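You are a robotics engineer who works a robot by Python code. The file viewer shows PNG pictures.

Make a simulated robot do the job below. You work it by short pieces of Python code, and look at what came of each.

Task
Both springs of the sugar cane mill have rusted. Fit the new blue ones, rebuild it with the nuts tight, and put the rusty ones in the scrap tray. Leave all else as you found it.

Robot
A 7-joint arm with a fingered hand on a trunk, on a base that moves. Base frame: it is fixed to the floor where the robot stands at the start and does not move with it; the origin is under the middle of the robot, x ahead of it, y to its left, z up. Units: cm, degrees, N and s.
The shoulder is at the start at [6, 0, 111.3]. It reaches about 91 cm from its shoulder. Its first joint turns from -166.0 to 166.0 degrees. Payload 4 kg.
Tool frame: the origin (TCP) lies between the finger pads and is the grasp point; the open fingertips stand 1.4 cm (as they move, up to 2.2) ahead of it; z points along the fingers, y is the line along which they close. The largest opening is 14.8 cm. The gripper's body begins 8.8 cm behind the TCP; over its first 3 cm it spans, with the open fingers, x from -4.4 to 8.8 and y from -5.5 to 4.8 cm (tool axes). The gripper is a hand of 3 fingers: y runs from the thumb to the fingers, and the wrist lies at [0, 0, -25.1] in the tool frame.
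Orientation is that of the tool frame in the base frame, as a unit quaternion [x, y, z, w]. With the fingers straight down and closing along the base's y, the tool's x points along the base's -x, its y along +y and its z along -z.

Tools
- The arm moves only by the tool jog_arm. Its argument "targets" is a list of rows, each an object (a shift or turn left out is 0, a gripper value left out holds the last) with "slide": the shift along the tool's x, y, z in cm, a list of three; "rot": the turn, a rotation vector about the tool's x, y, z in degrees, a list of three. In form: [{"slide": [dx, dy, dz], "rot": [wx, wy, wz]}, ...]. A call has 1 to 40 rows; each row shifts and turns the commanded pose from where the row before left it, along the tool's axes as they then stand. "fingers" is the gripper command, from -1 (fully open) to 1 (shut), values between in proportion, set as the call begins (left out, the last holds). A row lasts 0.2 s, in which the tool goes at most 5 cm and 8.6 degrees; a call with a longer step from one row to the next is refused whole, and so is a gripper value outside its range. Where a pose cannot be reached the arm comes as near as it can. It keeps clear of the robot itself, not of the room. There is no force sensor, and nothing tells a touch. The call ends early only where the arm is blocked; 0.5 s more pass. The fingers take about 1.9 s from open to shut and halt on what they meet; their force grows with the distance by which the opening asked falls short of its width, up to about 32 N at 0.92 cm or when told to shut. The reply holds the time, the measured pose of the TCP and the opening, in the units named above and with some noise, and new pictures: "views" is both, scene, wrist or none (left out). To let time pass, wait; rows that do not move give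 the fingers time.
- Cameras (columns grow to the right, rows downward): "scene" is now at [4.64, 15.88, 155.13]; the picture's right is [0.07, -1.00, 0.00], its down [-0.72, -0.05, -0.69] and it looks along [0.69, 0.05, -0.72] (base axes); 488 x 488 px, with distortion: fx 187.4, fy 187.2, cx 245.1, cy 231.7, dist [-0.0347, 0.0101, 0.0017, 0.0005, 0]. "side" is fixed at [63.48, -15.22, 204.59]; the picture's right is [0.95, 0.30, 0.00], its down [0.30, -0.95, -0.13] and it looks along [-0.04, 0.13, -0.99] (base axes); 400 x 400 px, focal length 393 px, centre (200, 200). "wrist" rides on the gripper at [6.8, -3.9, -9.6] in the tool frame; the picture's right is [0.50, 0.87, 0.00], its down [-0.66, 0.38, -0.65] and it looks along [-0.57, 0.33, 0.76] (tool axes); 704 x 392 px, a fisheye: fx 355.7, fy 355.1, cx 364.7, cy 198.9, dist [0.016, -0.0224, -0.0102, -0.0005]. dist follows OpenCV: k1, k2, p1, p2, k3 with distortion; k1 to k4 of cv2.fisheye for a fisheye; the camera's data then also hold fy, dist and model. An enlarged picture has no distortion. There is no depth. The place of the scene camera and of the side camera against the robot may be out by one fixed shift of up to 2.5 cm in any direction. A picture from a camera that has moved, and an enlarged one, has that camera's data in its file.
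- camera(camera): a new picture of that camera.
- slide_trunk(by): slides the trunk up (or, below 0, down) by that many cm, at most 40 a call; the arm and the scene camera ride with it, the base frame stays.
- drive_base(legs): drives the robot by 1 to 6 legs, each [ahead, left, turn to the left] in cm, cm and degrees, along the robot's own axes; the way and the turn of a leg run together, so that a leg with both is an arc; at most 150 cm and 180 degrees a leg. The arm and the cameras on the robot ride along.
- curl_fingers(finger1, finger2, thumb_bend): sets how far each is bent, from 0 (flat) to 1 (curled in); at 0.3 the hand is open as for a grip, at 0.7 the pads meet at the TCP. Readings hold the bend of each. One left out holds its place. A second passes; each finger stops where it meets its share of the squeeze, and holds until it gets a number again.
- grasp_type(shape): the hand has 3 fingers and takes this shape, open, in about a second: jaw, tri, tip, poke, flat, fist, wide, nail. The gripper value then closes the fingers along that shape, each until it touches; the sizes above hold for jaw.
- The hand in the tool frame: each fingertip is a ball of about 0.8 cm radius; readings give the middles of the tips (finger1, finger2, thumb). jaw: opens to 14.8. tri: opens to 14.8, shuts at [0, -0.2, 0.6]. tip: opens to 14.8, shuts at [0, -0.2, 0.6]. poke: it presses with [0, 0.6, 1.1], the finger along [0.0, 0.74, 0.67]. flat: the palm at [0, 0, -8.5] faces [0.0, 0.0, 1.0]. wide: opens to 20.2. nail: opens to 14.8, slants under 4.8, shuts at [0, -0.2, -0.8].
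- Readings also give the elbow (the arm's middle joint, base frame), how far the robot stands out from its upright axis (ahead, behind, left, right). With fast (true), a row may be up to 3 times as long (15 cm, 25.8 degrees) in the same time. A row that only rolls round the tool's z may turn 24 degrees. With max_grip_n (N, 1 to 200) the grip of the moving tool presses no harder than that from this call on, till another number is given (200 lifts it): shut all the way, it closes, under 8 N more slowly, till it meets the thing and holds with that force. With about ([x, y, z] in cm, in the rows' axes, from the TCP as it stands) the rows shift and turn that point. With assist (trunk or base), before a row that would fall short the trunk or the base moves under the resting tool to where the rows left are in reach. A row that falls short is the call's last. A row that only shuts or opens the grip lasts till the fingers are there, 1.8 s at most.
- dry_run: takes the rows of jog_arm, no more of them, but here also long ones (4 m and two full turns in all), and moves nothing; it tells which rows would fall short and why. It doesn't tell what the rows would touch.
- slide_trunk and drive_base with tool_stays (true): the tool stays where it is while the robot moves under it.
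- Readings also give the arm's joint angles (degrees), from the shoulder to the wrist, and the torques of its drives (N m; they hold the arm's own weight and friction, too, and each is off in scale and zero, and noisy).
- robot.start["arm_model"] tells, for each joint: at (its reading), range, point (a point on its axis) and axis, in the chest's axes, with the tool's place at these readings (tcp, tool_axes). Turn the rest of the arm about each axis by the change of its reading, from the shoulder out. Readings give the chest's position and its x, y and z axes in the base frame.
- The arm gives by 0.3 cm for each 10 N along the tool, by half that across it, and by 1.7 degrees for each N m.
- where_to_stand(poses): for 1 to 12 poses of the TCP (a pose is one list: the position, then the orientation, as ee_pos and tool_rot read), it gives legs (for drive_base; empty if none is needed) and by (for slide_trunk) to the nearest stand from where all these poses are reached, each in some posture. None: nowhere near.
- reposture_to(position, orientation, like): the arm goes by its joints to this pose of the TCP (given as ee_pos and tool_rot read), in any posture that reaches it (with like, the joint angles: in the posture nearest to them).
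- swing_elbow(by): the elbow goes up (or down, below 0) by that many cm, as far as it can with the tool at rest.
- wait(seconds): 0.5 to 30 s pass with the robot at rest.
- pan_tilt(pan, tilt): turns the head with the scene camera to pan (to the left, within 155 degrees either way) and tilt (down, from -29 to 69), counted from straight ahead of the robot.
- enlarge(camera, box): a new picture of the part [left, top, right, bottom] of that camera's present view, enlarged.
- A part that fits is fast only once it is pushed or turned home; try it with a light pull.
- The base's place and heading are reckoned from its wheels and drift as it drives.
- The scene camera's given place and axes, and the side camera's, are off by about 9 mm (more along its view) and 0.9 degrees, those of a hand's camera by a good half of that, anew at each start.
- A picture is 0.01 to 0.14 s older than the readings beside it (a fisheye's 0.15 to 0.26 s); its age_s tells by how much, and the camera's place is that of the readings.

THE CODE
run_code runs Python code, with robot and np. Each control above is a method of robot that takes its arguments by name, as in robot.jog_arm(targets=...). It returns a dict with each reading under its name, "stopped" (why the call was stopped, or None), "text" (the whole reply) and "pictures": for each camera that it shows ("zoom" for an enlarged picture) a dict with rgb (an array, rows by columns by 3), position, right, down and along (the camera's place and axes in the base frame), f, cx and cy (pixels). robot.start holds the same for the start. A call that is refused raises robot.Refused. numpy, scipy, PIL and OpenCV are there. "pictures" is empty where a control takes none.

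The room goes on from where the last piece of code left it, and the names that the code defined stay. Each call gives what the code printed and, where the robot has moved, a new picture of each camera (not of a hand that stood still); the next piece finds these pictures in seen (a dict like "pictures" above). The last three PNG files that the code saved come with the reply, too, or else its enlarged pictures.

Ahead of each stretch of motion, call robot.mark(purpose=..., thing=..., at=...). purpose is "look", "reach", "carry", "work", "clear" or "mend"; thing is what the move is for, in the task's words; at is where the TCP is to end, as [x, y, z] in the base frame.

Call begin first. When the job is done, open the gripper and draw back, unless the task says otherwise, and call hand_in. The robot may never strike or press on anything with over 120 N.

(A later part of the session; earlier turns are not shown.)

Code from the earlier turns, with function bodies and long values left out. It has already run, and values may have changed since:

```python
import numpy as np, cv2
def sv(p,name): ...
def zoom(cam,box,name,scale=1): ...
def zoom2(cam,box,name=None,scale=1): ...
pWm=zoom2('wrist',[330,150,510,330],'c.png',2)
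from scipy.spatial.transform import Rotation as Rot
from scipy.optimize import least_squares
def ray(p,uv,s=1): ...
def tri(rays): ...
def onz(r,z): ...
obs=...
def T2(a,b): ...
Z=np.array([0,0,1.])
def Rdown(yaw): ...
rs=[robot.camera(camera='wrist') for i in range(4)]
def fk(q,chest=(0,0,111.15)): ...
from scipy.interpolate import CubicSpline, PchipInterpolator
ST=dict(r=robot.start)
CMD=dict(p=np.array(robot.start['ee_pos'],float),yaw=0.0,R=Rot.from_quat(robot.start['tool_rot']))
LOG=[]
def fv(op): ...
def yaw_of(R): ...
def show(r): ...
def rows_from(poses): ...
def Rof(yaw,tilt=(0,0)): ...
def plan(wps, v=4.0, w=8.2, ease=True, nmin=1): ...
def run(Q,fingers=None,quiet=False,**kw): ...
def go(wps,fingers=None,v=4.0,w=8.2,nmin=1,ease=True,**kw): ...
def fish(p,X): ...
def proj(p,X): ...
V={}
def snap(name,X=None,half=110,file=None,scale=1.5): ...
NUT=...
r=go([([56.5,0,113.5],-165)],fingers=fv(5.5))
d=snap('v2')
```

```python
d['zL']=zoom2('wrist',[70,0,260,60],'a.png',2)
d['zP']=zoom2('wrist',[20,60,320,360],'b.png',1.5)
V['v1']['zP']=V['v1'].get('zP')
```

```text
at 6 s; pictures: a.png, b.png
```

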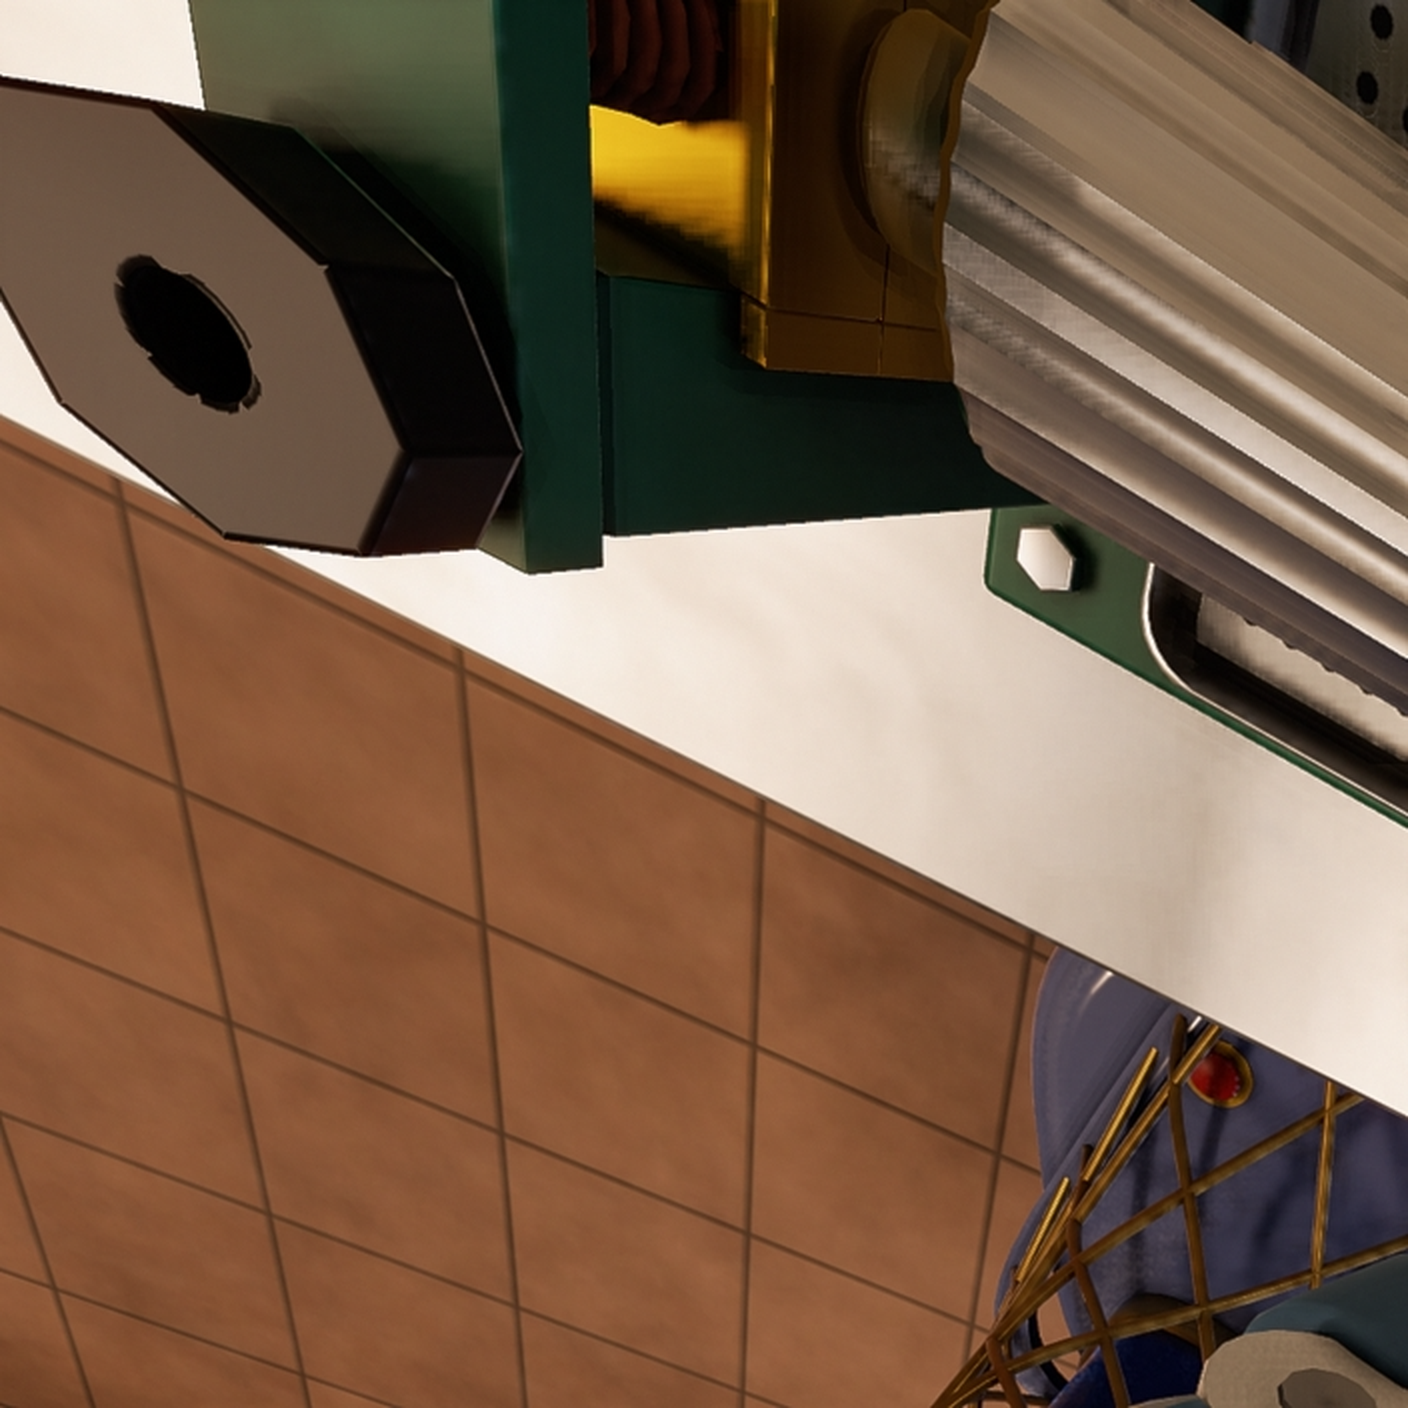

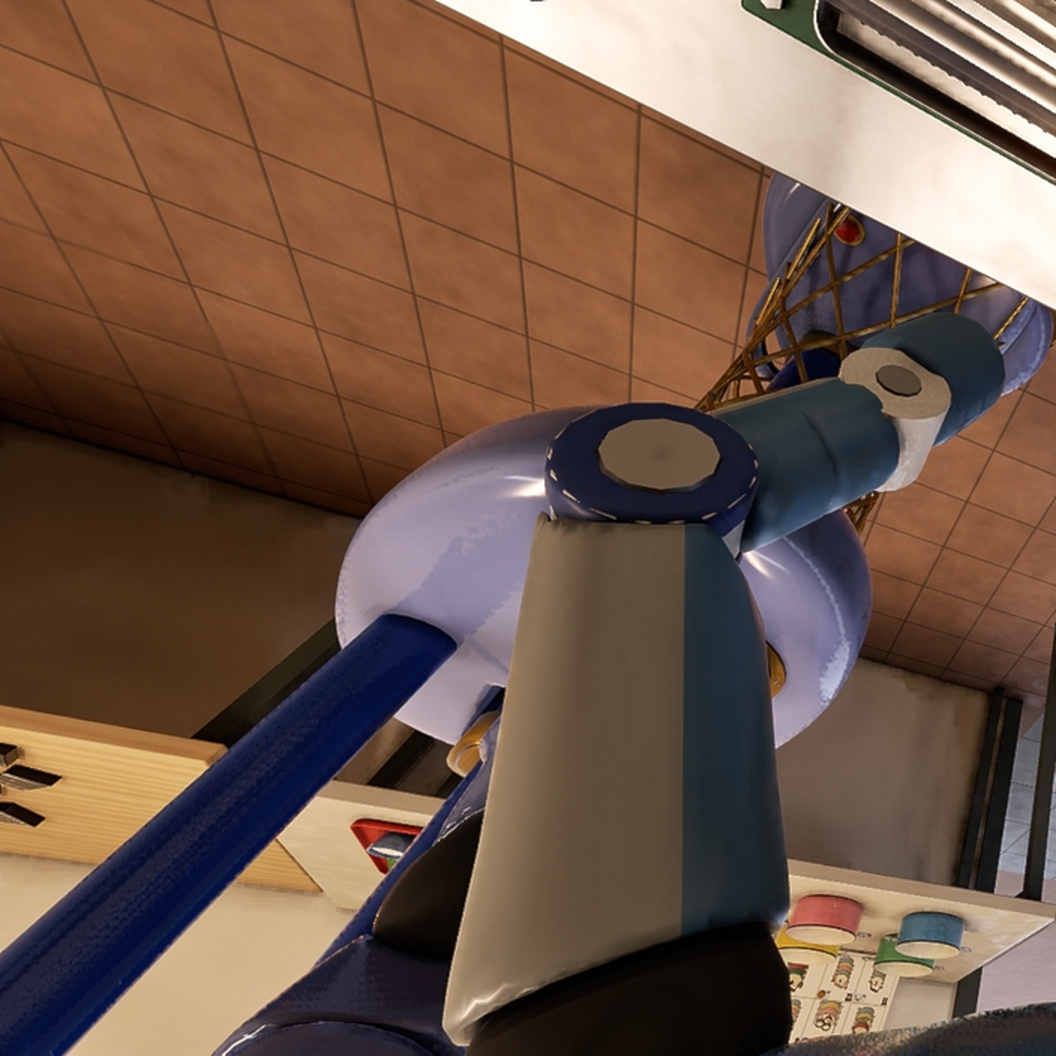

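```python
OBS=[]  # (camkind, viewname, pic, uv(in pic px), pointname, sigma_px)
def add(kind,view,pic,uv,name,s=2,sig=1.0):
    OBS.append((kind,view,{k:v for k,v in pic.items() if k!='rgb'},np.array([(uv[0]+.5)/s-.5,(uv[1]+.5)/s-.5]),name,sig))
for k,v in obs.items():
    for p,uv in v:
        kind='W' if p is pWm else ('S' if p['position'][2]>200 else 'C')
        add(kind,'v0' if kind=='W' else kind,p,uv,k)
for n,uv in dict(LN=(823,650),LF=(931,872),bLN=(335,641),bRN=(42,1088)).items(): add('W','v1',V['v1']['z'],uv,n)
for n,uv in dict(RN=(711,780),RF=(1112,121)).items(): add('W','v2',V['v2']['z'],uv,n)
for n,uv in dict(LN=(188,333),bLN=(1044,558)).items(): add('W','v2',V['v2']['zL'],uv,n,sig=1.5)
def corr(pic,c):
    # c: 3 shift, 3 rot(deg) in camera axes
    M=np.array([pic['right'],pic['down'],pic['along']]).T
    u,_,vt=np.linalg.svd(M);M=u@vt
    M2=M@Rot.from_rotvec(c[3:6],degrees=True).as_matrix()
    q=dict(pic);q['position']=np.array(pic['position'])+M@c[:3];q['right'],q['down'],q['along']=M2.T
    return q
def millpts(m):
    x0,y0,psi,a,b,h=m
    e=np.array([np.cos(np.radians(psi)),np.sin(np.radians(psi)),0]);l=np.array([-e[1],e[0],0]);c=np.array([x0,y0,h])
    return dict(LN=c-a*e+b*l,LF=c+a*e+b*l,RN=c-a*e-b*l,RF=c+a*e-b*l)
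def BA(verbose=True,sp=0.04,sr=0.08):
    views=sorted({o[1] for o in OBS if o[0]=='W'})
    free=sorted({o[4] for o in OBS}-{'LN','LF','RN','RF'})
    x0=np.r_[[58.5,9.5,16,3.3,8.5,106],np.zeros(18),np.zeros(6*len(views))]
    for n in free: x0=np.r_[x0,tri([ray(o[2],o[3]) for o in OBS if o[4]==n])[0]]
    i0=24+6*len(views)
    def unpack(x):
        P=millpts(x[:6]);P.update({n:x[i0+3*i:i0+3*i+3] for i,n in enumerate(free)})
        return P,dict(W=x[6:12],S=x[12:18],C=x[18:24]),{v:x[24+6*i:30+6*i] for i,v in enumerate(views)}
    def res(x):
        P,Cc,Vc=unpack(x);out=[]
        for kind,view,pic,uv,n,sig in OBS:
            q=corr(pic,Cc[kind]+(Vc[view] if kind=='W' else 0))
            out+=list((proj(q,P[n])[0]-uv)/sig)
        out+=list(Cc['W']/np.r_[[.35]*3,[.4]*3])+list(Cc['S']/np.r_[[1.5]*3,[.7]*3])+list(Cc['C']/np.r_[[1.5]*3,[.7]*3])
        for v in views: out+=list(Vc[v]/np.r_[[sp]*3,[sr]*3])
        return np.array(out)
    s=least_squares(res,x0)
    cov=np.linalg.inv(s.jac.T@s.jac);sd=np.sqrt(np.diag(cov))
    P,Cc,Vc=unpack(s.x)
    if verbose:
        print('cost',2*s.cost,'n',2*len(OBS),'mill',s.x[:6],'sd',sd[:6])
        print('W',Cc['W'],sd[6:12],'\nS',Cc['S'],'C',Cc['C'])
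        for v in views: print(v,Vc[v])
        for n in P: print(n,P[n])
        r=s.fun[:2*len(OBS)].reshape(-1,2)
        print([(o[1],o[4],np.round(e,1).tolist()) for o,e in zip(OBS,r) if np.abs(e).max()>1.2])
    return P,Cc,Vc,s.x[:6]
P,Cc,Vc,mill=BA()
```

```text
cost 57.26575336761685 n 58 mill [ 57.72   8.86  15.83   3.31   8.57 106.58] sd [0.09 0.11 0.25 0.02 0.05 0.36]
W [ 0.08  0.15  0.11  0.48 -0.28  0.3 ] [0.11 0.24 0.26 0.11 0.19 0.18] 
S [-1.47  0.7  -0.48  0.4   0.02  0.13] C [ 0.07  1.36 -0.57 -0.21 -0.19  1.05]
v0 [-0.02 -0.   -0.   -0.02 -0.09  0.09]
v1 [ 0.02 -0.   -0.    0.09 -0.03  0.09]
v2 [-0.01  0.01  0.01 -0.05  0.11 -0.17]
LN [ 52.19  16.19 106.58]
LF [ 58.57  18.   106.58]
RN [ 56.87  -0.29 106.58]
RF [ 63.24   1.52 106.58]
bLF [62.17 21.12 83.38]
bLN [47.57 17.05 83.35]
bRN [53.35 -3.36 83.69]
s1 [38.1  49.72 84.09]
[('v0', 'LF', [-1.2, 1.1]), ('v0', 'RN', [0.5, -1.8]), ('v1', 'LN', [2.2, -0.3]), ('v1', 'LF', [-2.4, 0.9]), ('v1', 'bRN', [-0.0, -1.8]), ('v2', 'RN', [1.5, -0.4]), ('v2', 'LN', [-0.8, 1.5])]
at 6 s; pictures: none, as the robot has not moved
```

```python
def go(wps,fingers=None,v=4.0,w=8.2,nmin=1,ease=True,hold=0,**kw):
    Q=plan(wps,v,w,ease,nmin)
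    if hold: Q=np.vstack([Q]+[Q[-1:]]*hold)
    return run(Q,fingers,**kw)
r=go([([56.9,-0.3,110.3],-260)],fingers=fv(4.8),hold=1)
print(r['fingertips'],r['bend'])
d=snap('v3')
print(d['raw']['position'],fish(d['raw'],np.array([P[k] for k in NUT])))
d['z']=zoom2('wrist',[220,0,500,250],'a.png',2)
```

```text
t 8.5 pos [ 56.94  -0.45 110.3 ] cmd [ 56.9  -0.3 110.3] yaw 99.8/-260.0 z [-0.34  0.13] op 4.72 stop None
   q [-35.0, 39.0, -60.0, 76.4, 33.4, 83.2, 147.1] tq [-0.25, -15.87, -4.15, -4.55, -0.01, -0.01, -0.1] chest z 111.32
[[2.79, 1.61, 0.54], [-2.78, 1.61, 0.53], [-0.05, -3.11, 0.59]] [0.57, 0.57, 0.57]
[ 61.95  -6.43 119.81] [[272.42 317.81]
 [189.09 293.28]
 [363.65 136.25]
 [217.78  84.85]]
at 9 s; pictures: scene, wrist, side, a.png
```

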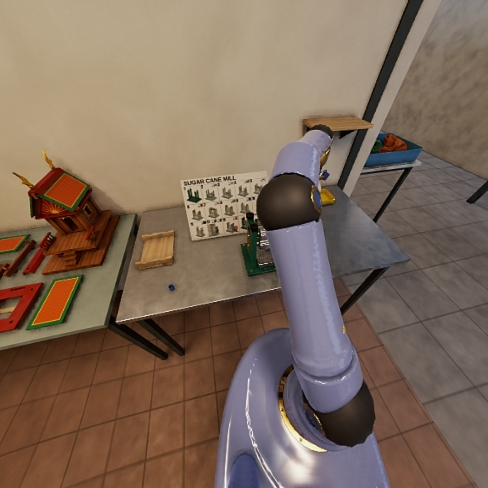

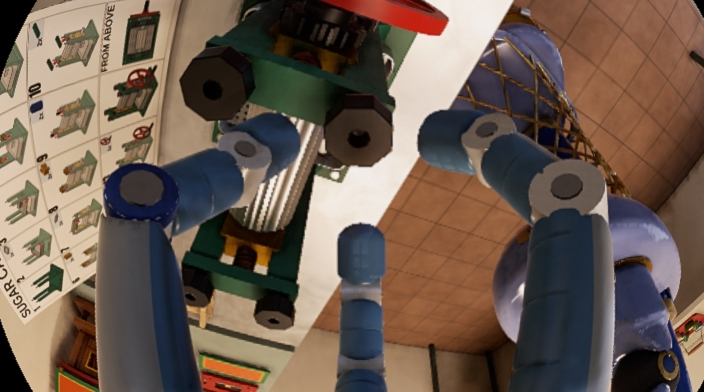

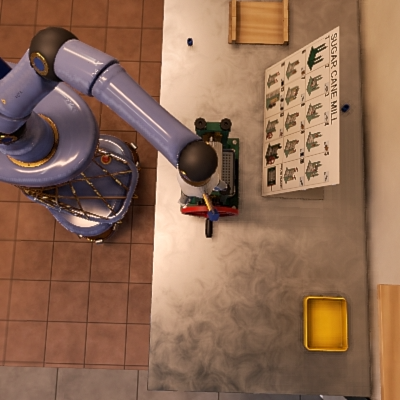

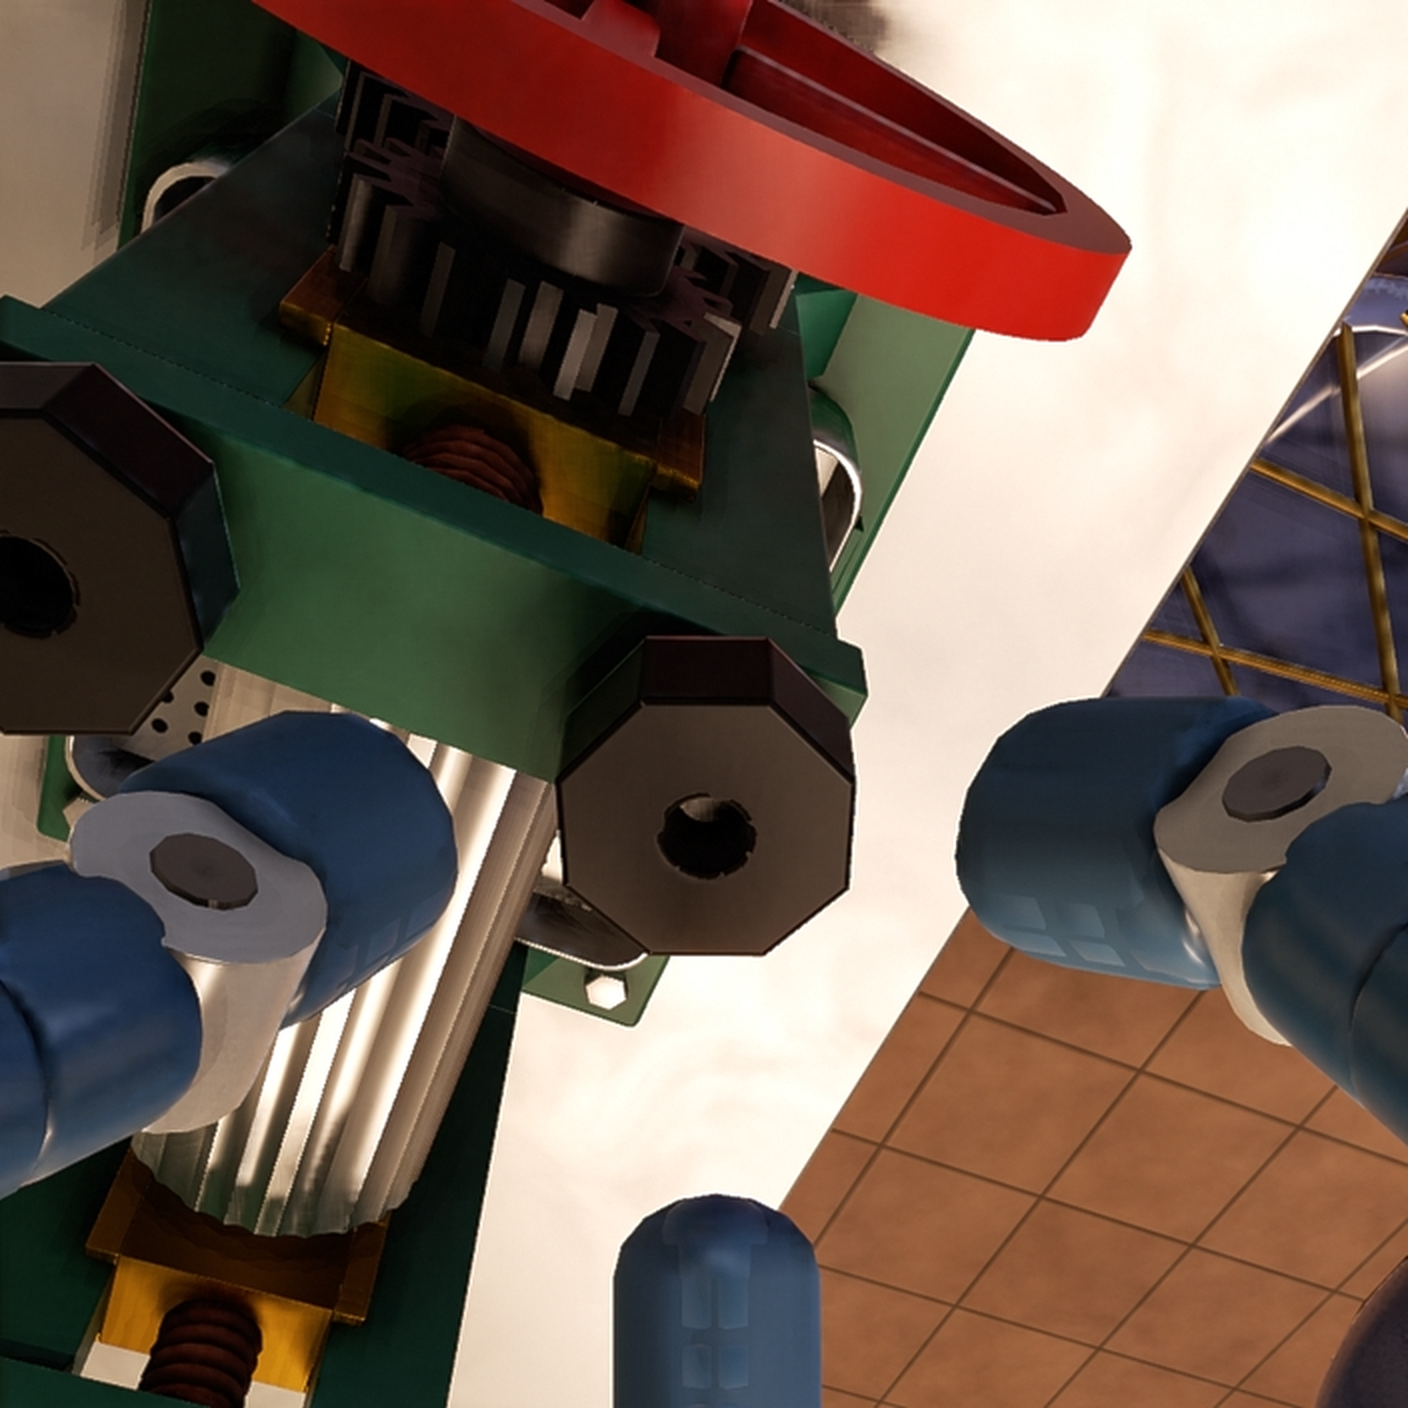

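```python
d['zL']=zoom2('wrist',[170,205,310,345],'a.png',2)
d['zR']=zoom2('wrist',[170,10,310,150],'b.png',1.5)
d['zP']=zoom2('wrist',[430,0,690,350],'c.png',2)
```

```text
at 9 s; pictures: a.png, b.png, c.png
```

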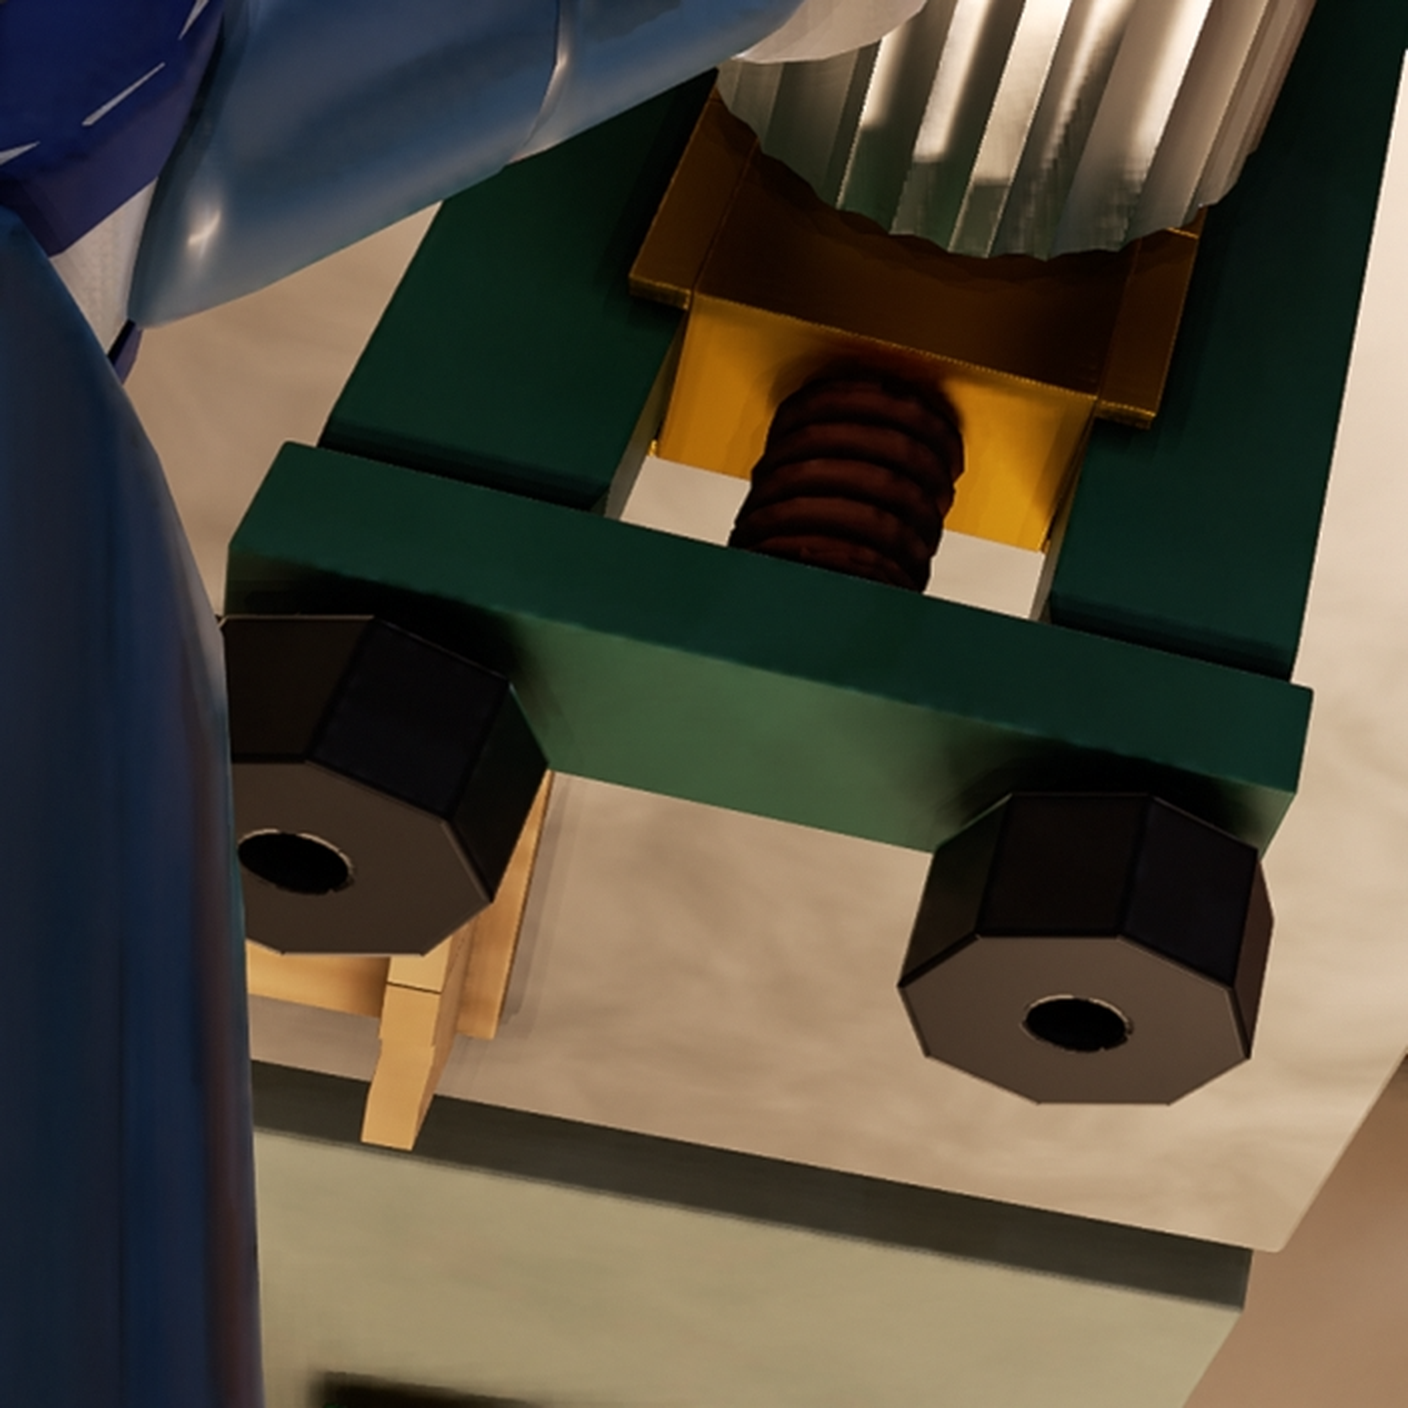

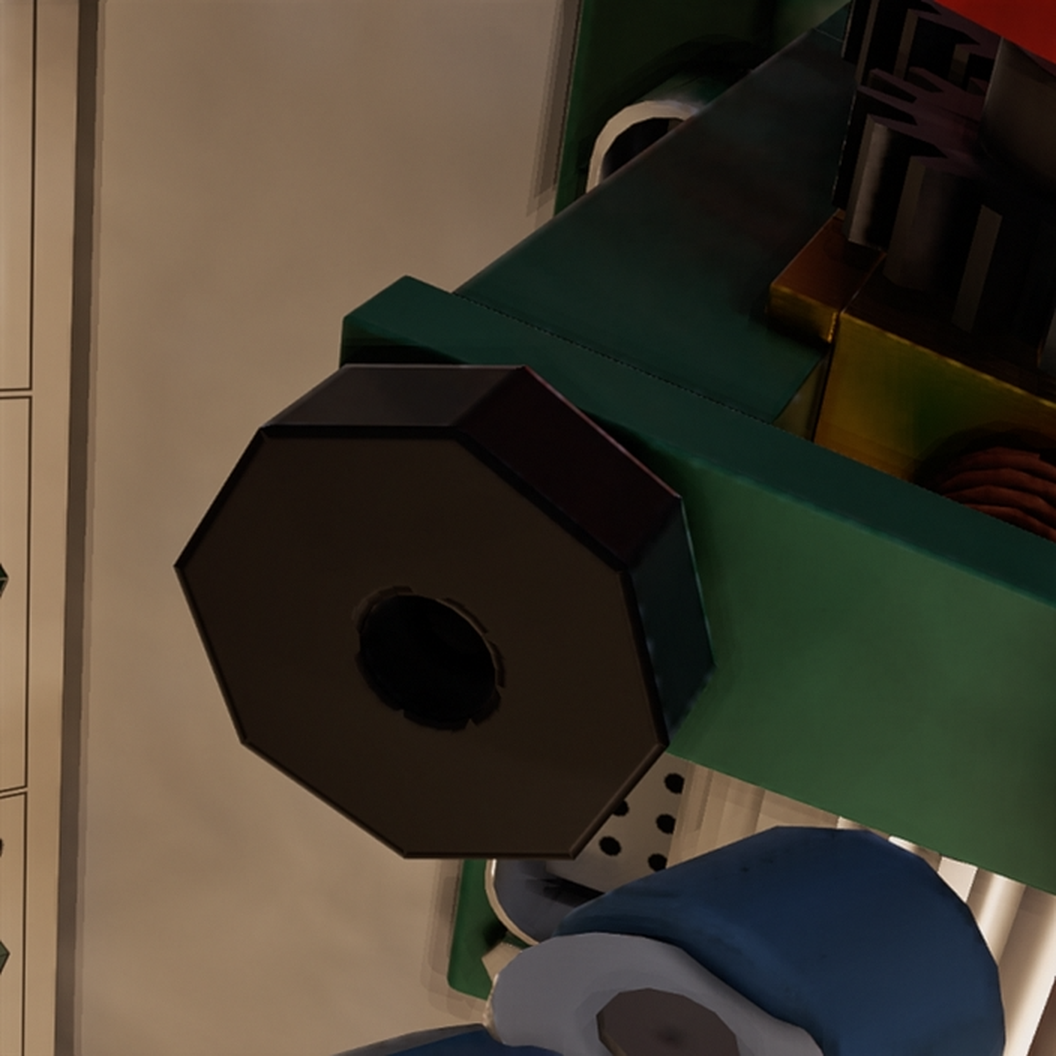

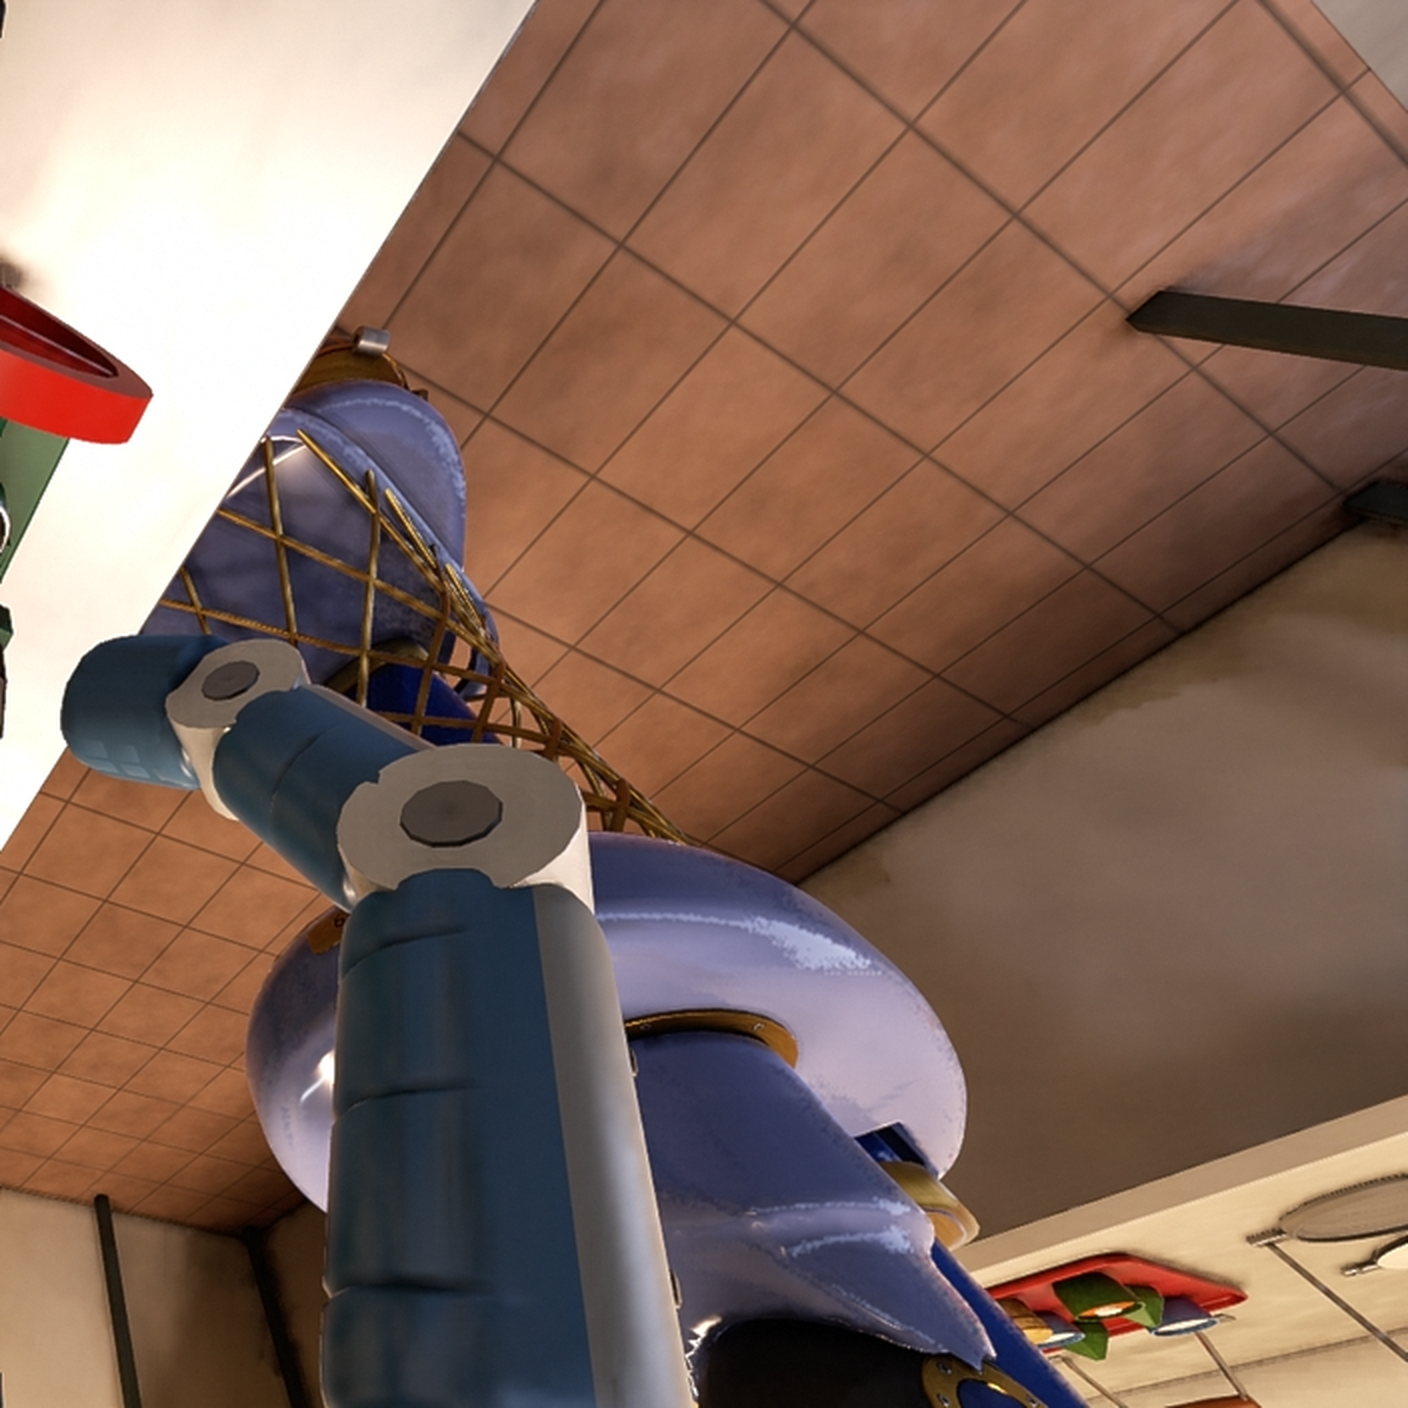

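```python
add('W','v3',d['z'],(707,836),'RN');add('W','v3',d['z'],(605,989),'bLN')
add('W','v3',d['zL'],(1077,1023),'LN',sig=1.5);add('W','v3',d['zL'],(295,861),'LF',sig=1.5)
add('W','v3',d['zR'],(429,657),'RF',s=1.5,sig=1.5)
P,Cc,Vc,mill=BA(sp=0.05,sr=0.15)
def cw(pic,view=None): return corr(pic,Cc['W']+(Vc[view] if view in Vc else 0))
def mframe(m):
    e=np.array([np.cos(np.radians(m[2])),np.sin(np.radians(m[2])),0]);l=np.array([-e[1],e[0],0]);return np.array([m[0],m[1],0]),e,l
def tom(X,m=None):
    c,e,l=mframe(mill if m is None else m);X=np.array(X)-c;return np.array([X@e,X@l,X[2]])
def fromm(X,m=None):
    c,e,l=mframe(mill if m is None else m);return c+X[0]*e+X[1]*l+X[2]*Z
def onplane(r,p0,n):
    o,dd=r;return o+dd*((p0-o)@n)/(dd@n)
q=cw(d['z'],'v3');h=mill[5]
cs=np.array([onz(ray(q,uv,2),h) for uv in [(643,702),(772,703),(853,779),(850,888),(765,954),(646,953),(565,885),(558,776)]])
c0=cs.mean(0);print('nut centre',c0,'R',np.linalg.norm(cs-c0,axis=1),'ang',np.degrees(np.arctan2(*(cs-c0).T[1::-1])))
for top,uv in ((cs[0],(646,636)),(cs[1],(769,637))):
    print('nut bottom',tri([ray(q,uv,2),(top,Z)]))
# fingertips
R=Rot.from_quat(d['r']['tool_rot']);tips=R.apply(np.array(d['r']['fingertips']))+d['r']['ee_pos']
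print('tips px',proj(q,tips)*2, 'r px',2*0.8*q['f']/((tips-q['position'])@q['along']))
qL=cw(d['zL'],'v3');c,e,l=mframe(mill)
for w in (1.15,1.25):
  print('w',w)
  for n,uv in dict(brTopF=(231,547),brBotF=(286,442),brTopN=(1297,793),brBotN=(1312,689)).items():
    print(n,tom(onplane(ray(qL,uv,2),fromm([0,mill[4]-w,0]),l)))
for n,uv in dict(blockF=(693,293),blockN=(1098,396),flF=(631,278),flN=(1157,414)).items():
    print(n,tom(onplane(ray(qL,uv,2),fromm([0,mill[4]-1.4,0]),l)))
for n,uv in dict(blockF=(655,455),blockN=(1045,550)).items():
    print(n,'far',tom(onplane(ray(qL,uv,2),fromm([0,mill[4]+1.4,0]),l)))
for n,uv in dict(postF=(603,500),postN=(1053,597),postFo=(320,445),postNo=(1288,678)).items():
    print(n,tom(onplane(ray(qL,uv,2),fromm([0,mill[4]-1.1,0]),l)))
for n,uv in dict(sprL=(748,500),sprR=(945,540)).items():
    print(n,tom(onplane(ray(qL,uv,2),fromm([0,mill[4],0]),l)))
```

```text
cost 47.86538328240898 n 68 mill [ 57.76   8.94  16.24   3.32   8.57 106.62] sd [0.07 0.07 0.23 0.02 0.04 0.35]
W [ 0.15  0.01 -0.    0.3  -0.32  0.21] [0.07 0.23 0.25 0.1  0.16 0.18] 
S [-1.01  0.58 -0.56  0.36 -0.17 -0.24] C [ 0.17  1.34 -0.55 -0.21 -0.3   0.78]
v0 [-0.01  0.   -0.   -0.02 -0.12  0.12]
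v1 [ 0.03  0.02  0.01  0.13 -0.07  0.26]
v2 [-0.04  0.01 -0.01 -0.09  0.29 -0.52]
v3 [ 0.02 -0.03  0.    0.02 -0.14  0.17]
LN [ 52.18  16.23 106.62]
LF [ 58.55  18.09 106.62]
RN [ 56.97  -0.22 106.62]
RF [ 63.34   1.64 106.62]
bLF [62.09 21.17 83.49]
bLN [47.53 16.99 83.54]
bRN [53.43 -3.34 83.72]
s1 [37.85 49.54 84.28]
[('v1', 'LN', [1.5, 0.4]), ('v1', 'LF', [-1.4, 0.4]), ('v2', 'LN', [-0.9, 1.5])]
nut centre [ 56.99  -0.22 106.62] R [1.56 1.57 1.58 1.61 1.6  1.61 1.59 1.59] ang [ -28.66  -74.57 -117.14 -163.95  151.82  104.83   61.5    14.75]
nut bottom (array([ 58.37,  -0.95, 105.16]), array([0.02, 0.02]))
nut bottom (array([ 57.4 ,  -1.73, 105.15]), array([0., 0.]))
tips px [[1080.55  846.77]
 [ 727.29 1273.57]
 [ 373.6   858.48]] r px [103.4   81.35 102.05]
w 1.15
brTopF [  4.69   7.42 104.58]
brBotF [  4.7    7.42 103.43]
brTopN [ -4.73   7.42 104.58]
brBotN [ -4.71   7.42 103.43]
w 1.25
brTopF [  4.67   7.32 104.65]
brBotF [  4.68   7.32 103.5 ]
brTopN [ -4.71   7.32 104.65]
brBotN [ -4.69   7.32 103.5 ]
blockF [  1.98   7.17 100.85]
blockN [ -2.01   7.17 100.81]
flF [  2.57   7.17 100.87]
flN [ -2.62   7.17 100.84]
blockF far [  2.     9.97 100.75]
blockN far [ -2.07   9.97 100.73]
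postF [  2.04   7.47 103.2 ]
postN [ -2.1    7.47 103.07]
postFo [  4.44   7.47 103.34]
postNo [ -4.47   7.47 103.33]
sprL [  0.9    8.57 102.03]
sprR [ -1.01   8.57 101.93]
at 9 s; pictures: none, as the robot has not moved
```

```python
TIPOBS=[]  # (pic, readings, kind, value) lateral constraints from fingertips
def tool_of(r): return np.array(r['ee_pos'],float),Rot.from_quat(r['tool_rot'])
def nomtips(r):
    t=np.array(r['fingertips']);rho=np.linalg.norm(t[:,:2],axis=1).mean();z=t[:,2].mean()
    return np.array([[rho*np.cos(a),rho*np.sin(a),z] for a in np.radians([30,150,270])])
def strip(p): return {k:v for k,v in p.items() if k!='rgb'}
TIPOBS.append((strip(V['v3']['z']),V['v3']['r'],dict(mid=716.5,sym=(458+956)/2,top=1194,gap=956-458)))
TIPOBS.append((strip(V['v2']['z']),V['v2']['r'],dict(mid=657,sym=(334+961)/2,top=1383,gap=961-334)))
def tipres(pic,r,o,cW):
    q=corr(pic,cW);p,R=tool_of(r);T=R.apply(nomtips(r))+p
    uv=proj(q,T)*2+0.5;rad=2*0.8*q['f']/((T-q['position'])@q['along'])
    return np.array([uv[1,0]-o['mid'],(uv[0,0]+uv[2,0])/2-o['sym'],uv[1,1]-rad[1]-o['top'],uv[0,0]-rad[0]-uv[2,0]-rad[2]-o['gap']])
for t in TIPOBS: print(tipres(*t,Cc['W']),tipres(*t,np.zeros(6)))
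def vcorr(pic,p,c):
    Rv=Rot.from_rotvec(c[3:6],degrees=True);q=dict(pic)
    q['position']=p+c[:3]+Rv.apply(np.array(pic['position'])-p)
    for k in('right','down','along'): q[k]=Rv.apply(pic[k])
    return q
LAG={'v1':1.0,'v2':1.0}
def BA(verbose=True,sp=0.04,sr=0.1):
    views=sorted({o[1] for o in OBS if o[0]=='W'})
    free=sorted({o[4] for o in OBS}-{'LN','LF','RN','RF'})
    x0=np.r_[[57.8,9,16,3.3,8.5,106.6],np.zeros(18),np.zeros(6*len(views))]
    for n in free: x0=np.r_[x0,tri([ray(o[2],o[3]) for o in OBS if o[4]==n])[0]]
    i0=24+6*len(views)
    def unpack(x):
        P=millpts(x[:6]);P.update({n:x[i0+3*i:i0+3*i+3] for i,n in enumerate(free)})
        return P,dict(W=x[6:12],S=x[12:18],C=x[18:24]),{v:x[24+6*i:30+6*i] for i,v in enumerate(views)}
    def res(x):
        P,Cc,Vc=unpack(x);out=[]
        for kind,view,pic,uv,n,sig in OBS:
            q=corr(pic,Cc[kind])
            if kind=='W': q=vcorr(q,np.array(V[view]['r']['ee_pos']),Vc[view])
            out+=list((proj(q,P[n])[0]-uv)/sig)
        for t in TIPOBS: out+=list(tipres(*t,Cc['W'])/np.array([4,4,8,10]))
        out+=list(Cc['W']/np.r_[[.35]*3,[.4]*3])+list(Cc['S']/np.r_[[1.5]*3,[.7]*3])+list(Cc['C']/np.r_[[1.5]*3,[.7]*3])
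        for v in views: out+=list(Vc[v]/np.r_[[sp*(2 if v in LAG else 1)]*3,sr,sr,LAG.get(v,sr)])
        return np.array(out)
    s=least_squares(res,x0)
    cov=np.linalg.inv(s.jac.T@s.jac);sd=np.sqrt(np.diag(cov))
    P,Cc,Vc=unpack(s.x)
    if verbose:
        print('cost',2*s.cost,'n',2*len(OBS),'mill',s.x[:6],'sd',sd[:6])
        print('W',Cc['W'],sd[6:12],'\nS',Cc['S'],'C',Cc['C'])
        for v in views: print(v,Vc[v])
        for n in P: print(n,P[n])
        r=s.fun[:2*len(OBS)].reshape(-1,2)
        print([(o[1],o[4],np.round(e,1).tolist()) for o,e in zip(OBS,r) if np.abs(e).max()>1.2])
        for t in TIPOBS: print(tipres(*t,Cc['W']))
    return P,Cc,Vc,s.x[:6]
P,Cc,Vc,mill=BA()
def cw(pic,view=None):
    q=corr(pic,Cc['W'])
    return vcorr(q,np.array(V[view]['r']['ee_pos']),Vc[view]) if view in Vc else q
```

```text
[ 8.8  14.01 -8.56  5.15] [ 14.82  25.17 -15.08   5.73]
[  4.36   6.01 -15.9    4.  ] [ 10.42  18.02 -23.04   4.8 ]
cost 22.863177788208876 n 68 mill [ 57.74   8.9   16.34   3.32   8.56 106.53] sd [0.06 0.06 0.18 0.02 0.03 0.09]
W [ 0.25 -0.07  0.04  0.33 -0.5   0.34] [0.03 0.05 0.09 0.09 0.11 0.14] 
S [-1.01  0.58 -0.39  0.34 -0.18 -0.31] C [ 0.3   1.4  -0.44 -0.24 -0.36  0.71]
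v0 [ 0.01 -0.01  0.01 -0.01 -0.06 -0.07]
v1 [-0.03  0.03 -0.03  0.02  0.05 -0.28]
v2 [-0.09 -0.04  0.04 -0.04 -0.    1.1 ]
v3 [ 0.02  0.02 -0.01 -0.04 -0.02  0.02]
LN [ 52.14  16.17 106.53]
LF [ 58.52  18.04 106.53]
RN [ 56.95  -0.25 106.53]
RF [ 63.33   1.62 106.53]
bLF [62.05 21.12 83.4 ]
bLN [47.52 16.92 83.46]
bRN [53.41 -3.38 83.61]
s1 [37.79 49.45 84.18]
[]
[3.65 5.46 1.12 6.94]
[-0.92 -3.26 -5.54  6.21]
at 9 s; pictures: none, as the robot has not moved
```

```python
r=go([([56.93,-0.15,106.45],-260)],v=2.0)
r=robot.jog_arm(targets=[{}],fingers=1.0);ST['r']=r;show(r);print(r['fingertips'],r['bend'])
d=snap('g1');d['z']=zoom2('wrist',[270,90,460,280],'a.png',1.5)
```

```text
t 9.4 pos [ 56.94  -0.25 106.39] cmd [ 56.93  -0.15 106.45] yaw 100.1/-260.0 z [-0.26  0.22] op 4.72 stop None
   q [-35.5, 40.6, -58.5, 81.3, 34.7, 77.5, 145.7] tq [-0.52, -15.81, -4.62, -4.31, -0.02, -0.11, -0.05] chest z 111.32
t 10.7 pos [ 56.97  -0.24 106.36] cmd [ 56.93  -0.15 106.45] yaw 100.1/-260.0 z [-0.26  0.22] op 2.77 stop None
   q [-35.6, 40.6, -58.5, 81.3, 34.7, 77.5, 145.7] tq [0.04, -15.14, -4.23, -4.09, 0.12, 0.02, -0.09] chest z 111.32
[[2.02, 1.18, 0.6], [-1.85, 0.98, 0.6], [0.04, -2.29, 0.65]] [0.62, 0.63, 0.63]
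at 11 s; pictures: scene, wrist, side, a.png
```

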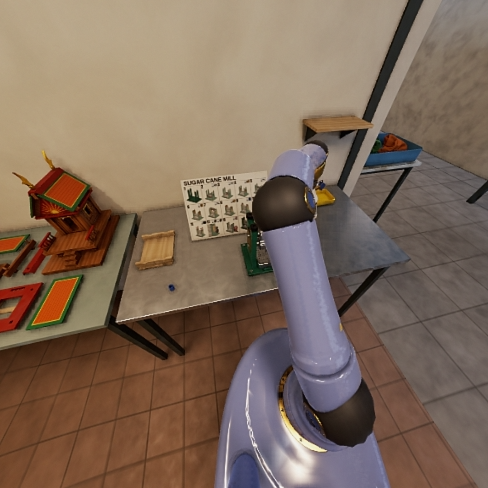

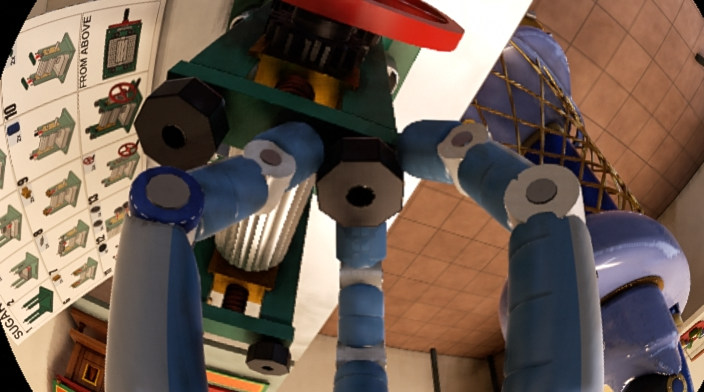

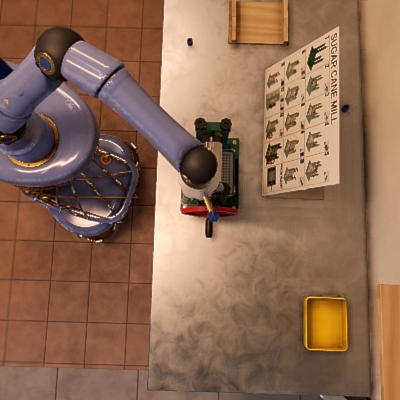

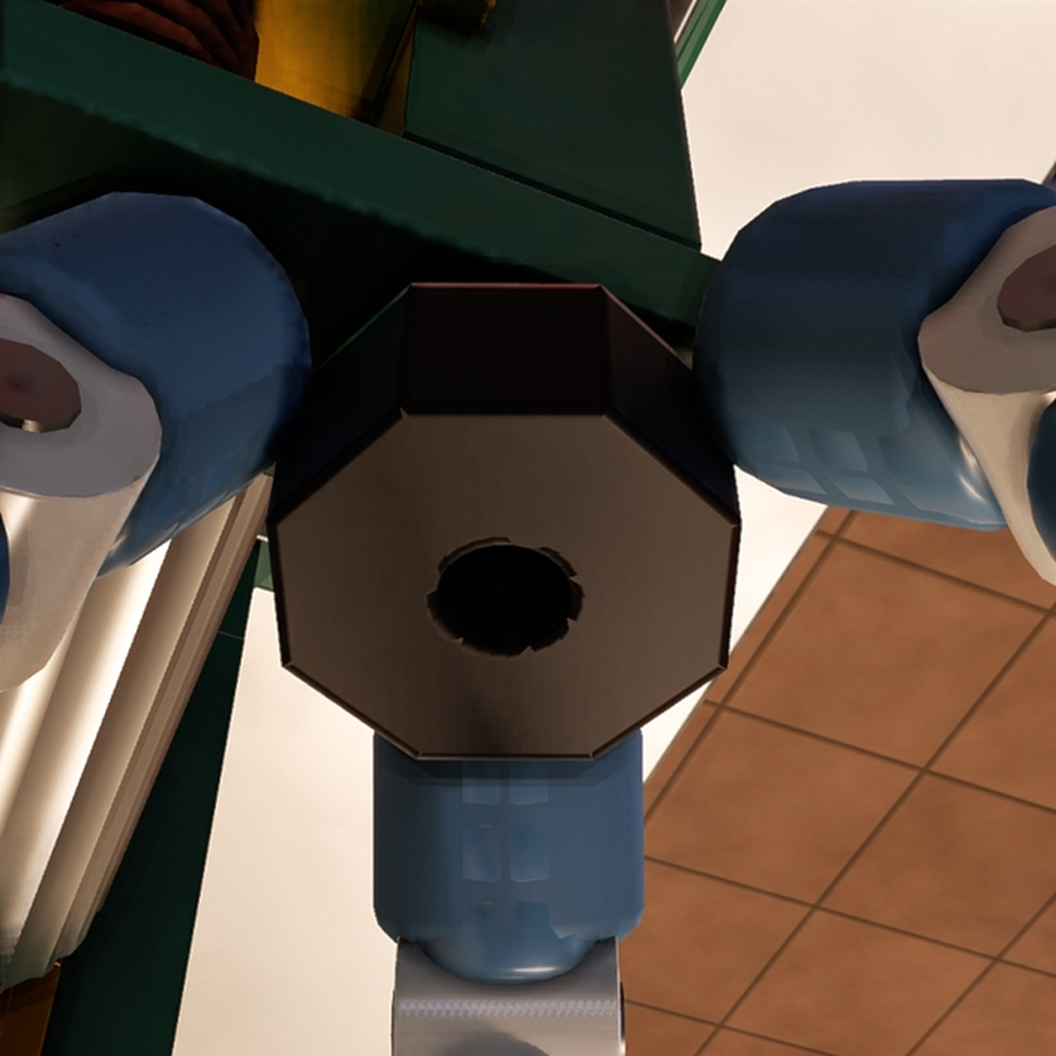

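```python
def roll(steps,dz=0.0,hold=0,**kw):
    tot=np.cumsum(steps);Q=np.array([np.r_[CMD['p']+Z*dz*t/tot[-1],CMD['yaw']+t,CMD['tilt']] for t in tot])
    if hold: Q=np.vstack([Q]+[Q[-1:]]*hold)
    return run(Q,**kw)
robot.mark(purpose='work',thing='near right nut',at=[56.95,-0.25,106.5])
r=roll([6,12,20,22,20,10],hold=1);print(r['fingertips'])
d=snap('g2');d['z']=zoom2('wrist',[270,90,460,280],'a.png',1.5)
```

```text
t 12.5 pos [ 57.02  -0.31 106.23] cmd [ 56.93  -0.15 106.45] yaw -169.9/-170.0 z [-0.1  -0.12] op 2.66 stop None
   q [-25.6, 33.7, -39.4, 81.3, 21.5, 72.8, 64.5] tq [-0.33, -18.56, -3.1, -6.91, 0.6, -0.3, -0.08] chest z 111.29
[[1.67, 1.01, 0.55], [-1.74, 1.0, 0.44], [0.03, -1.92, 0.49]]
at 13 s; pictures: scene, wrist, side, a.png
```

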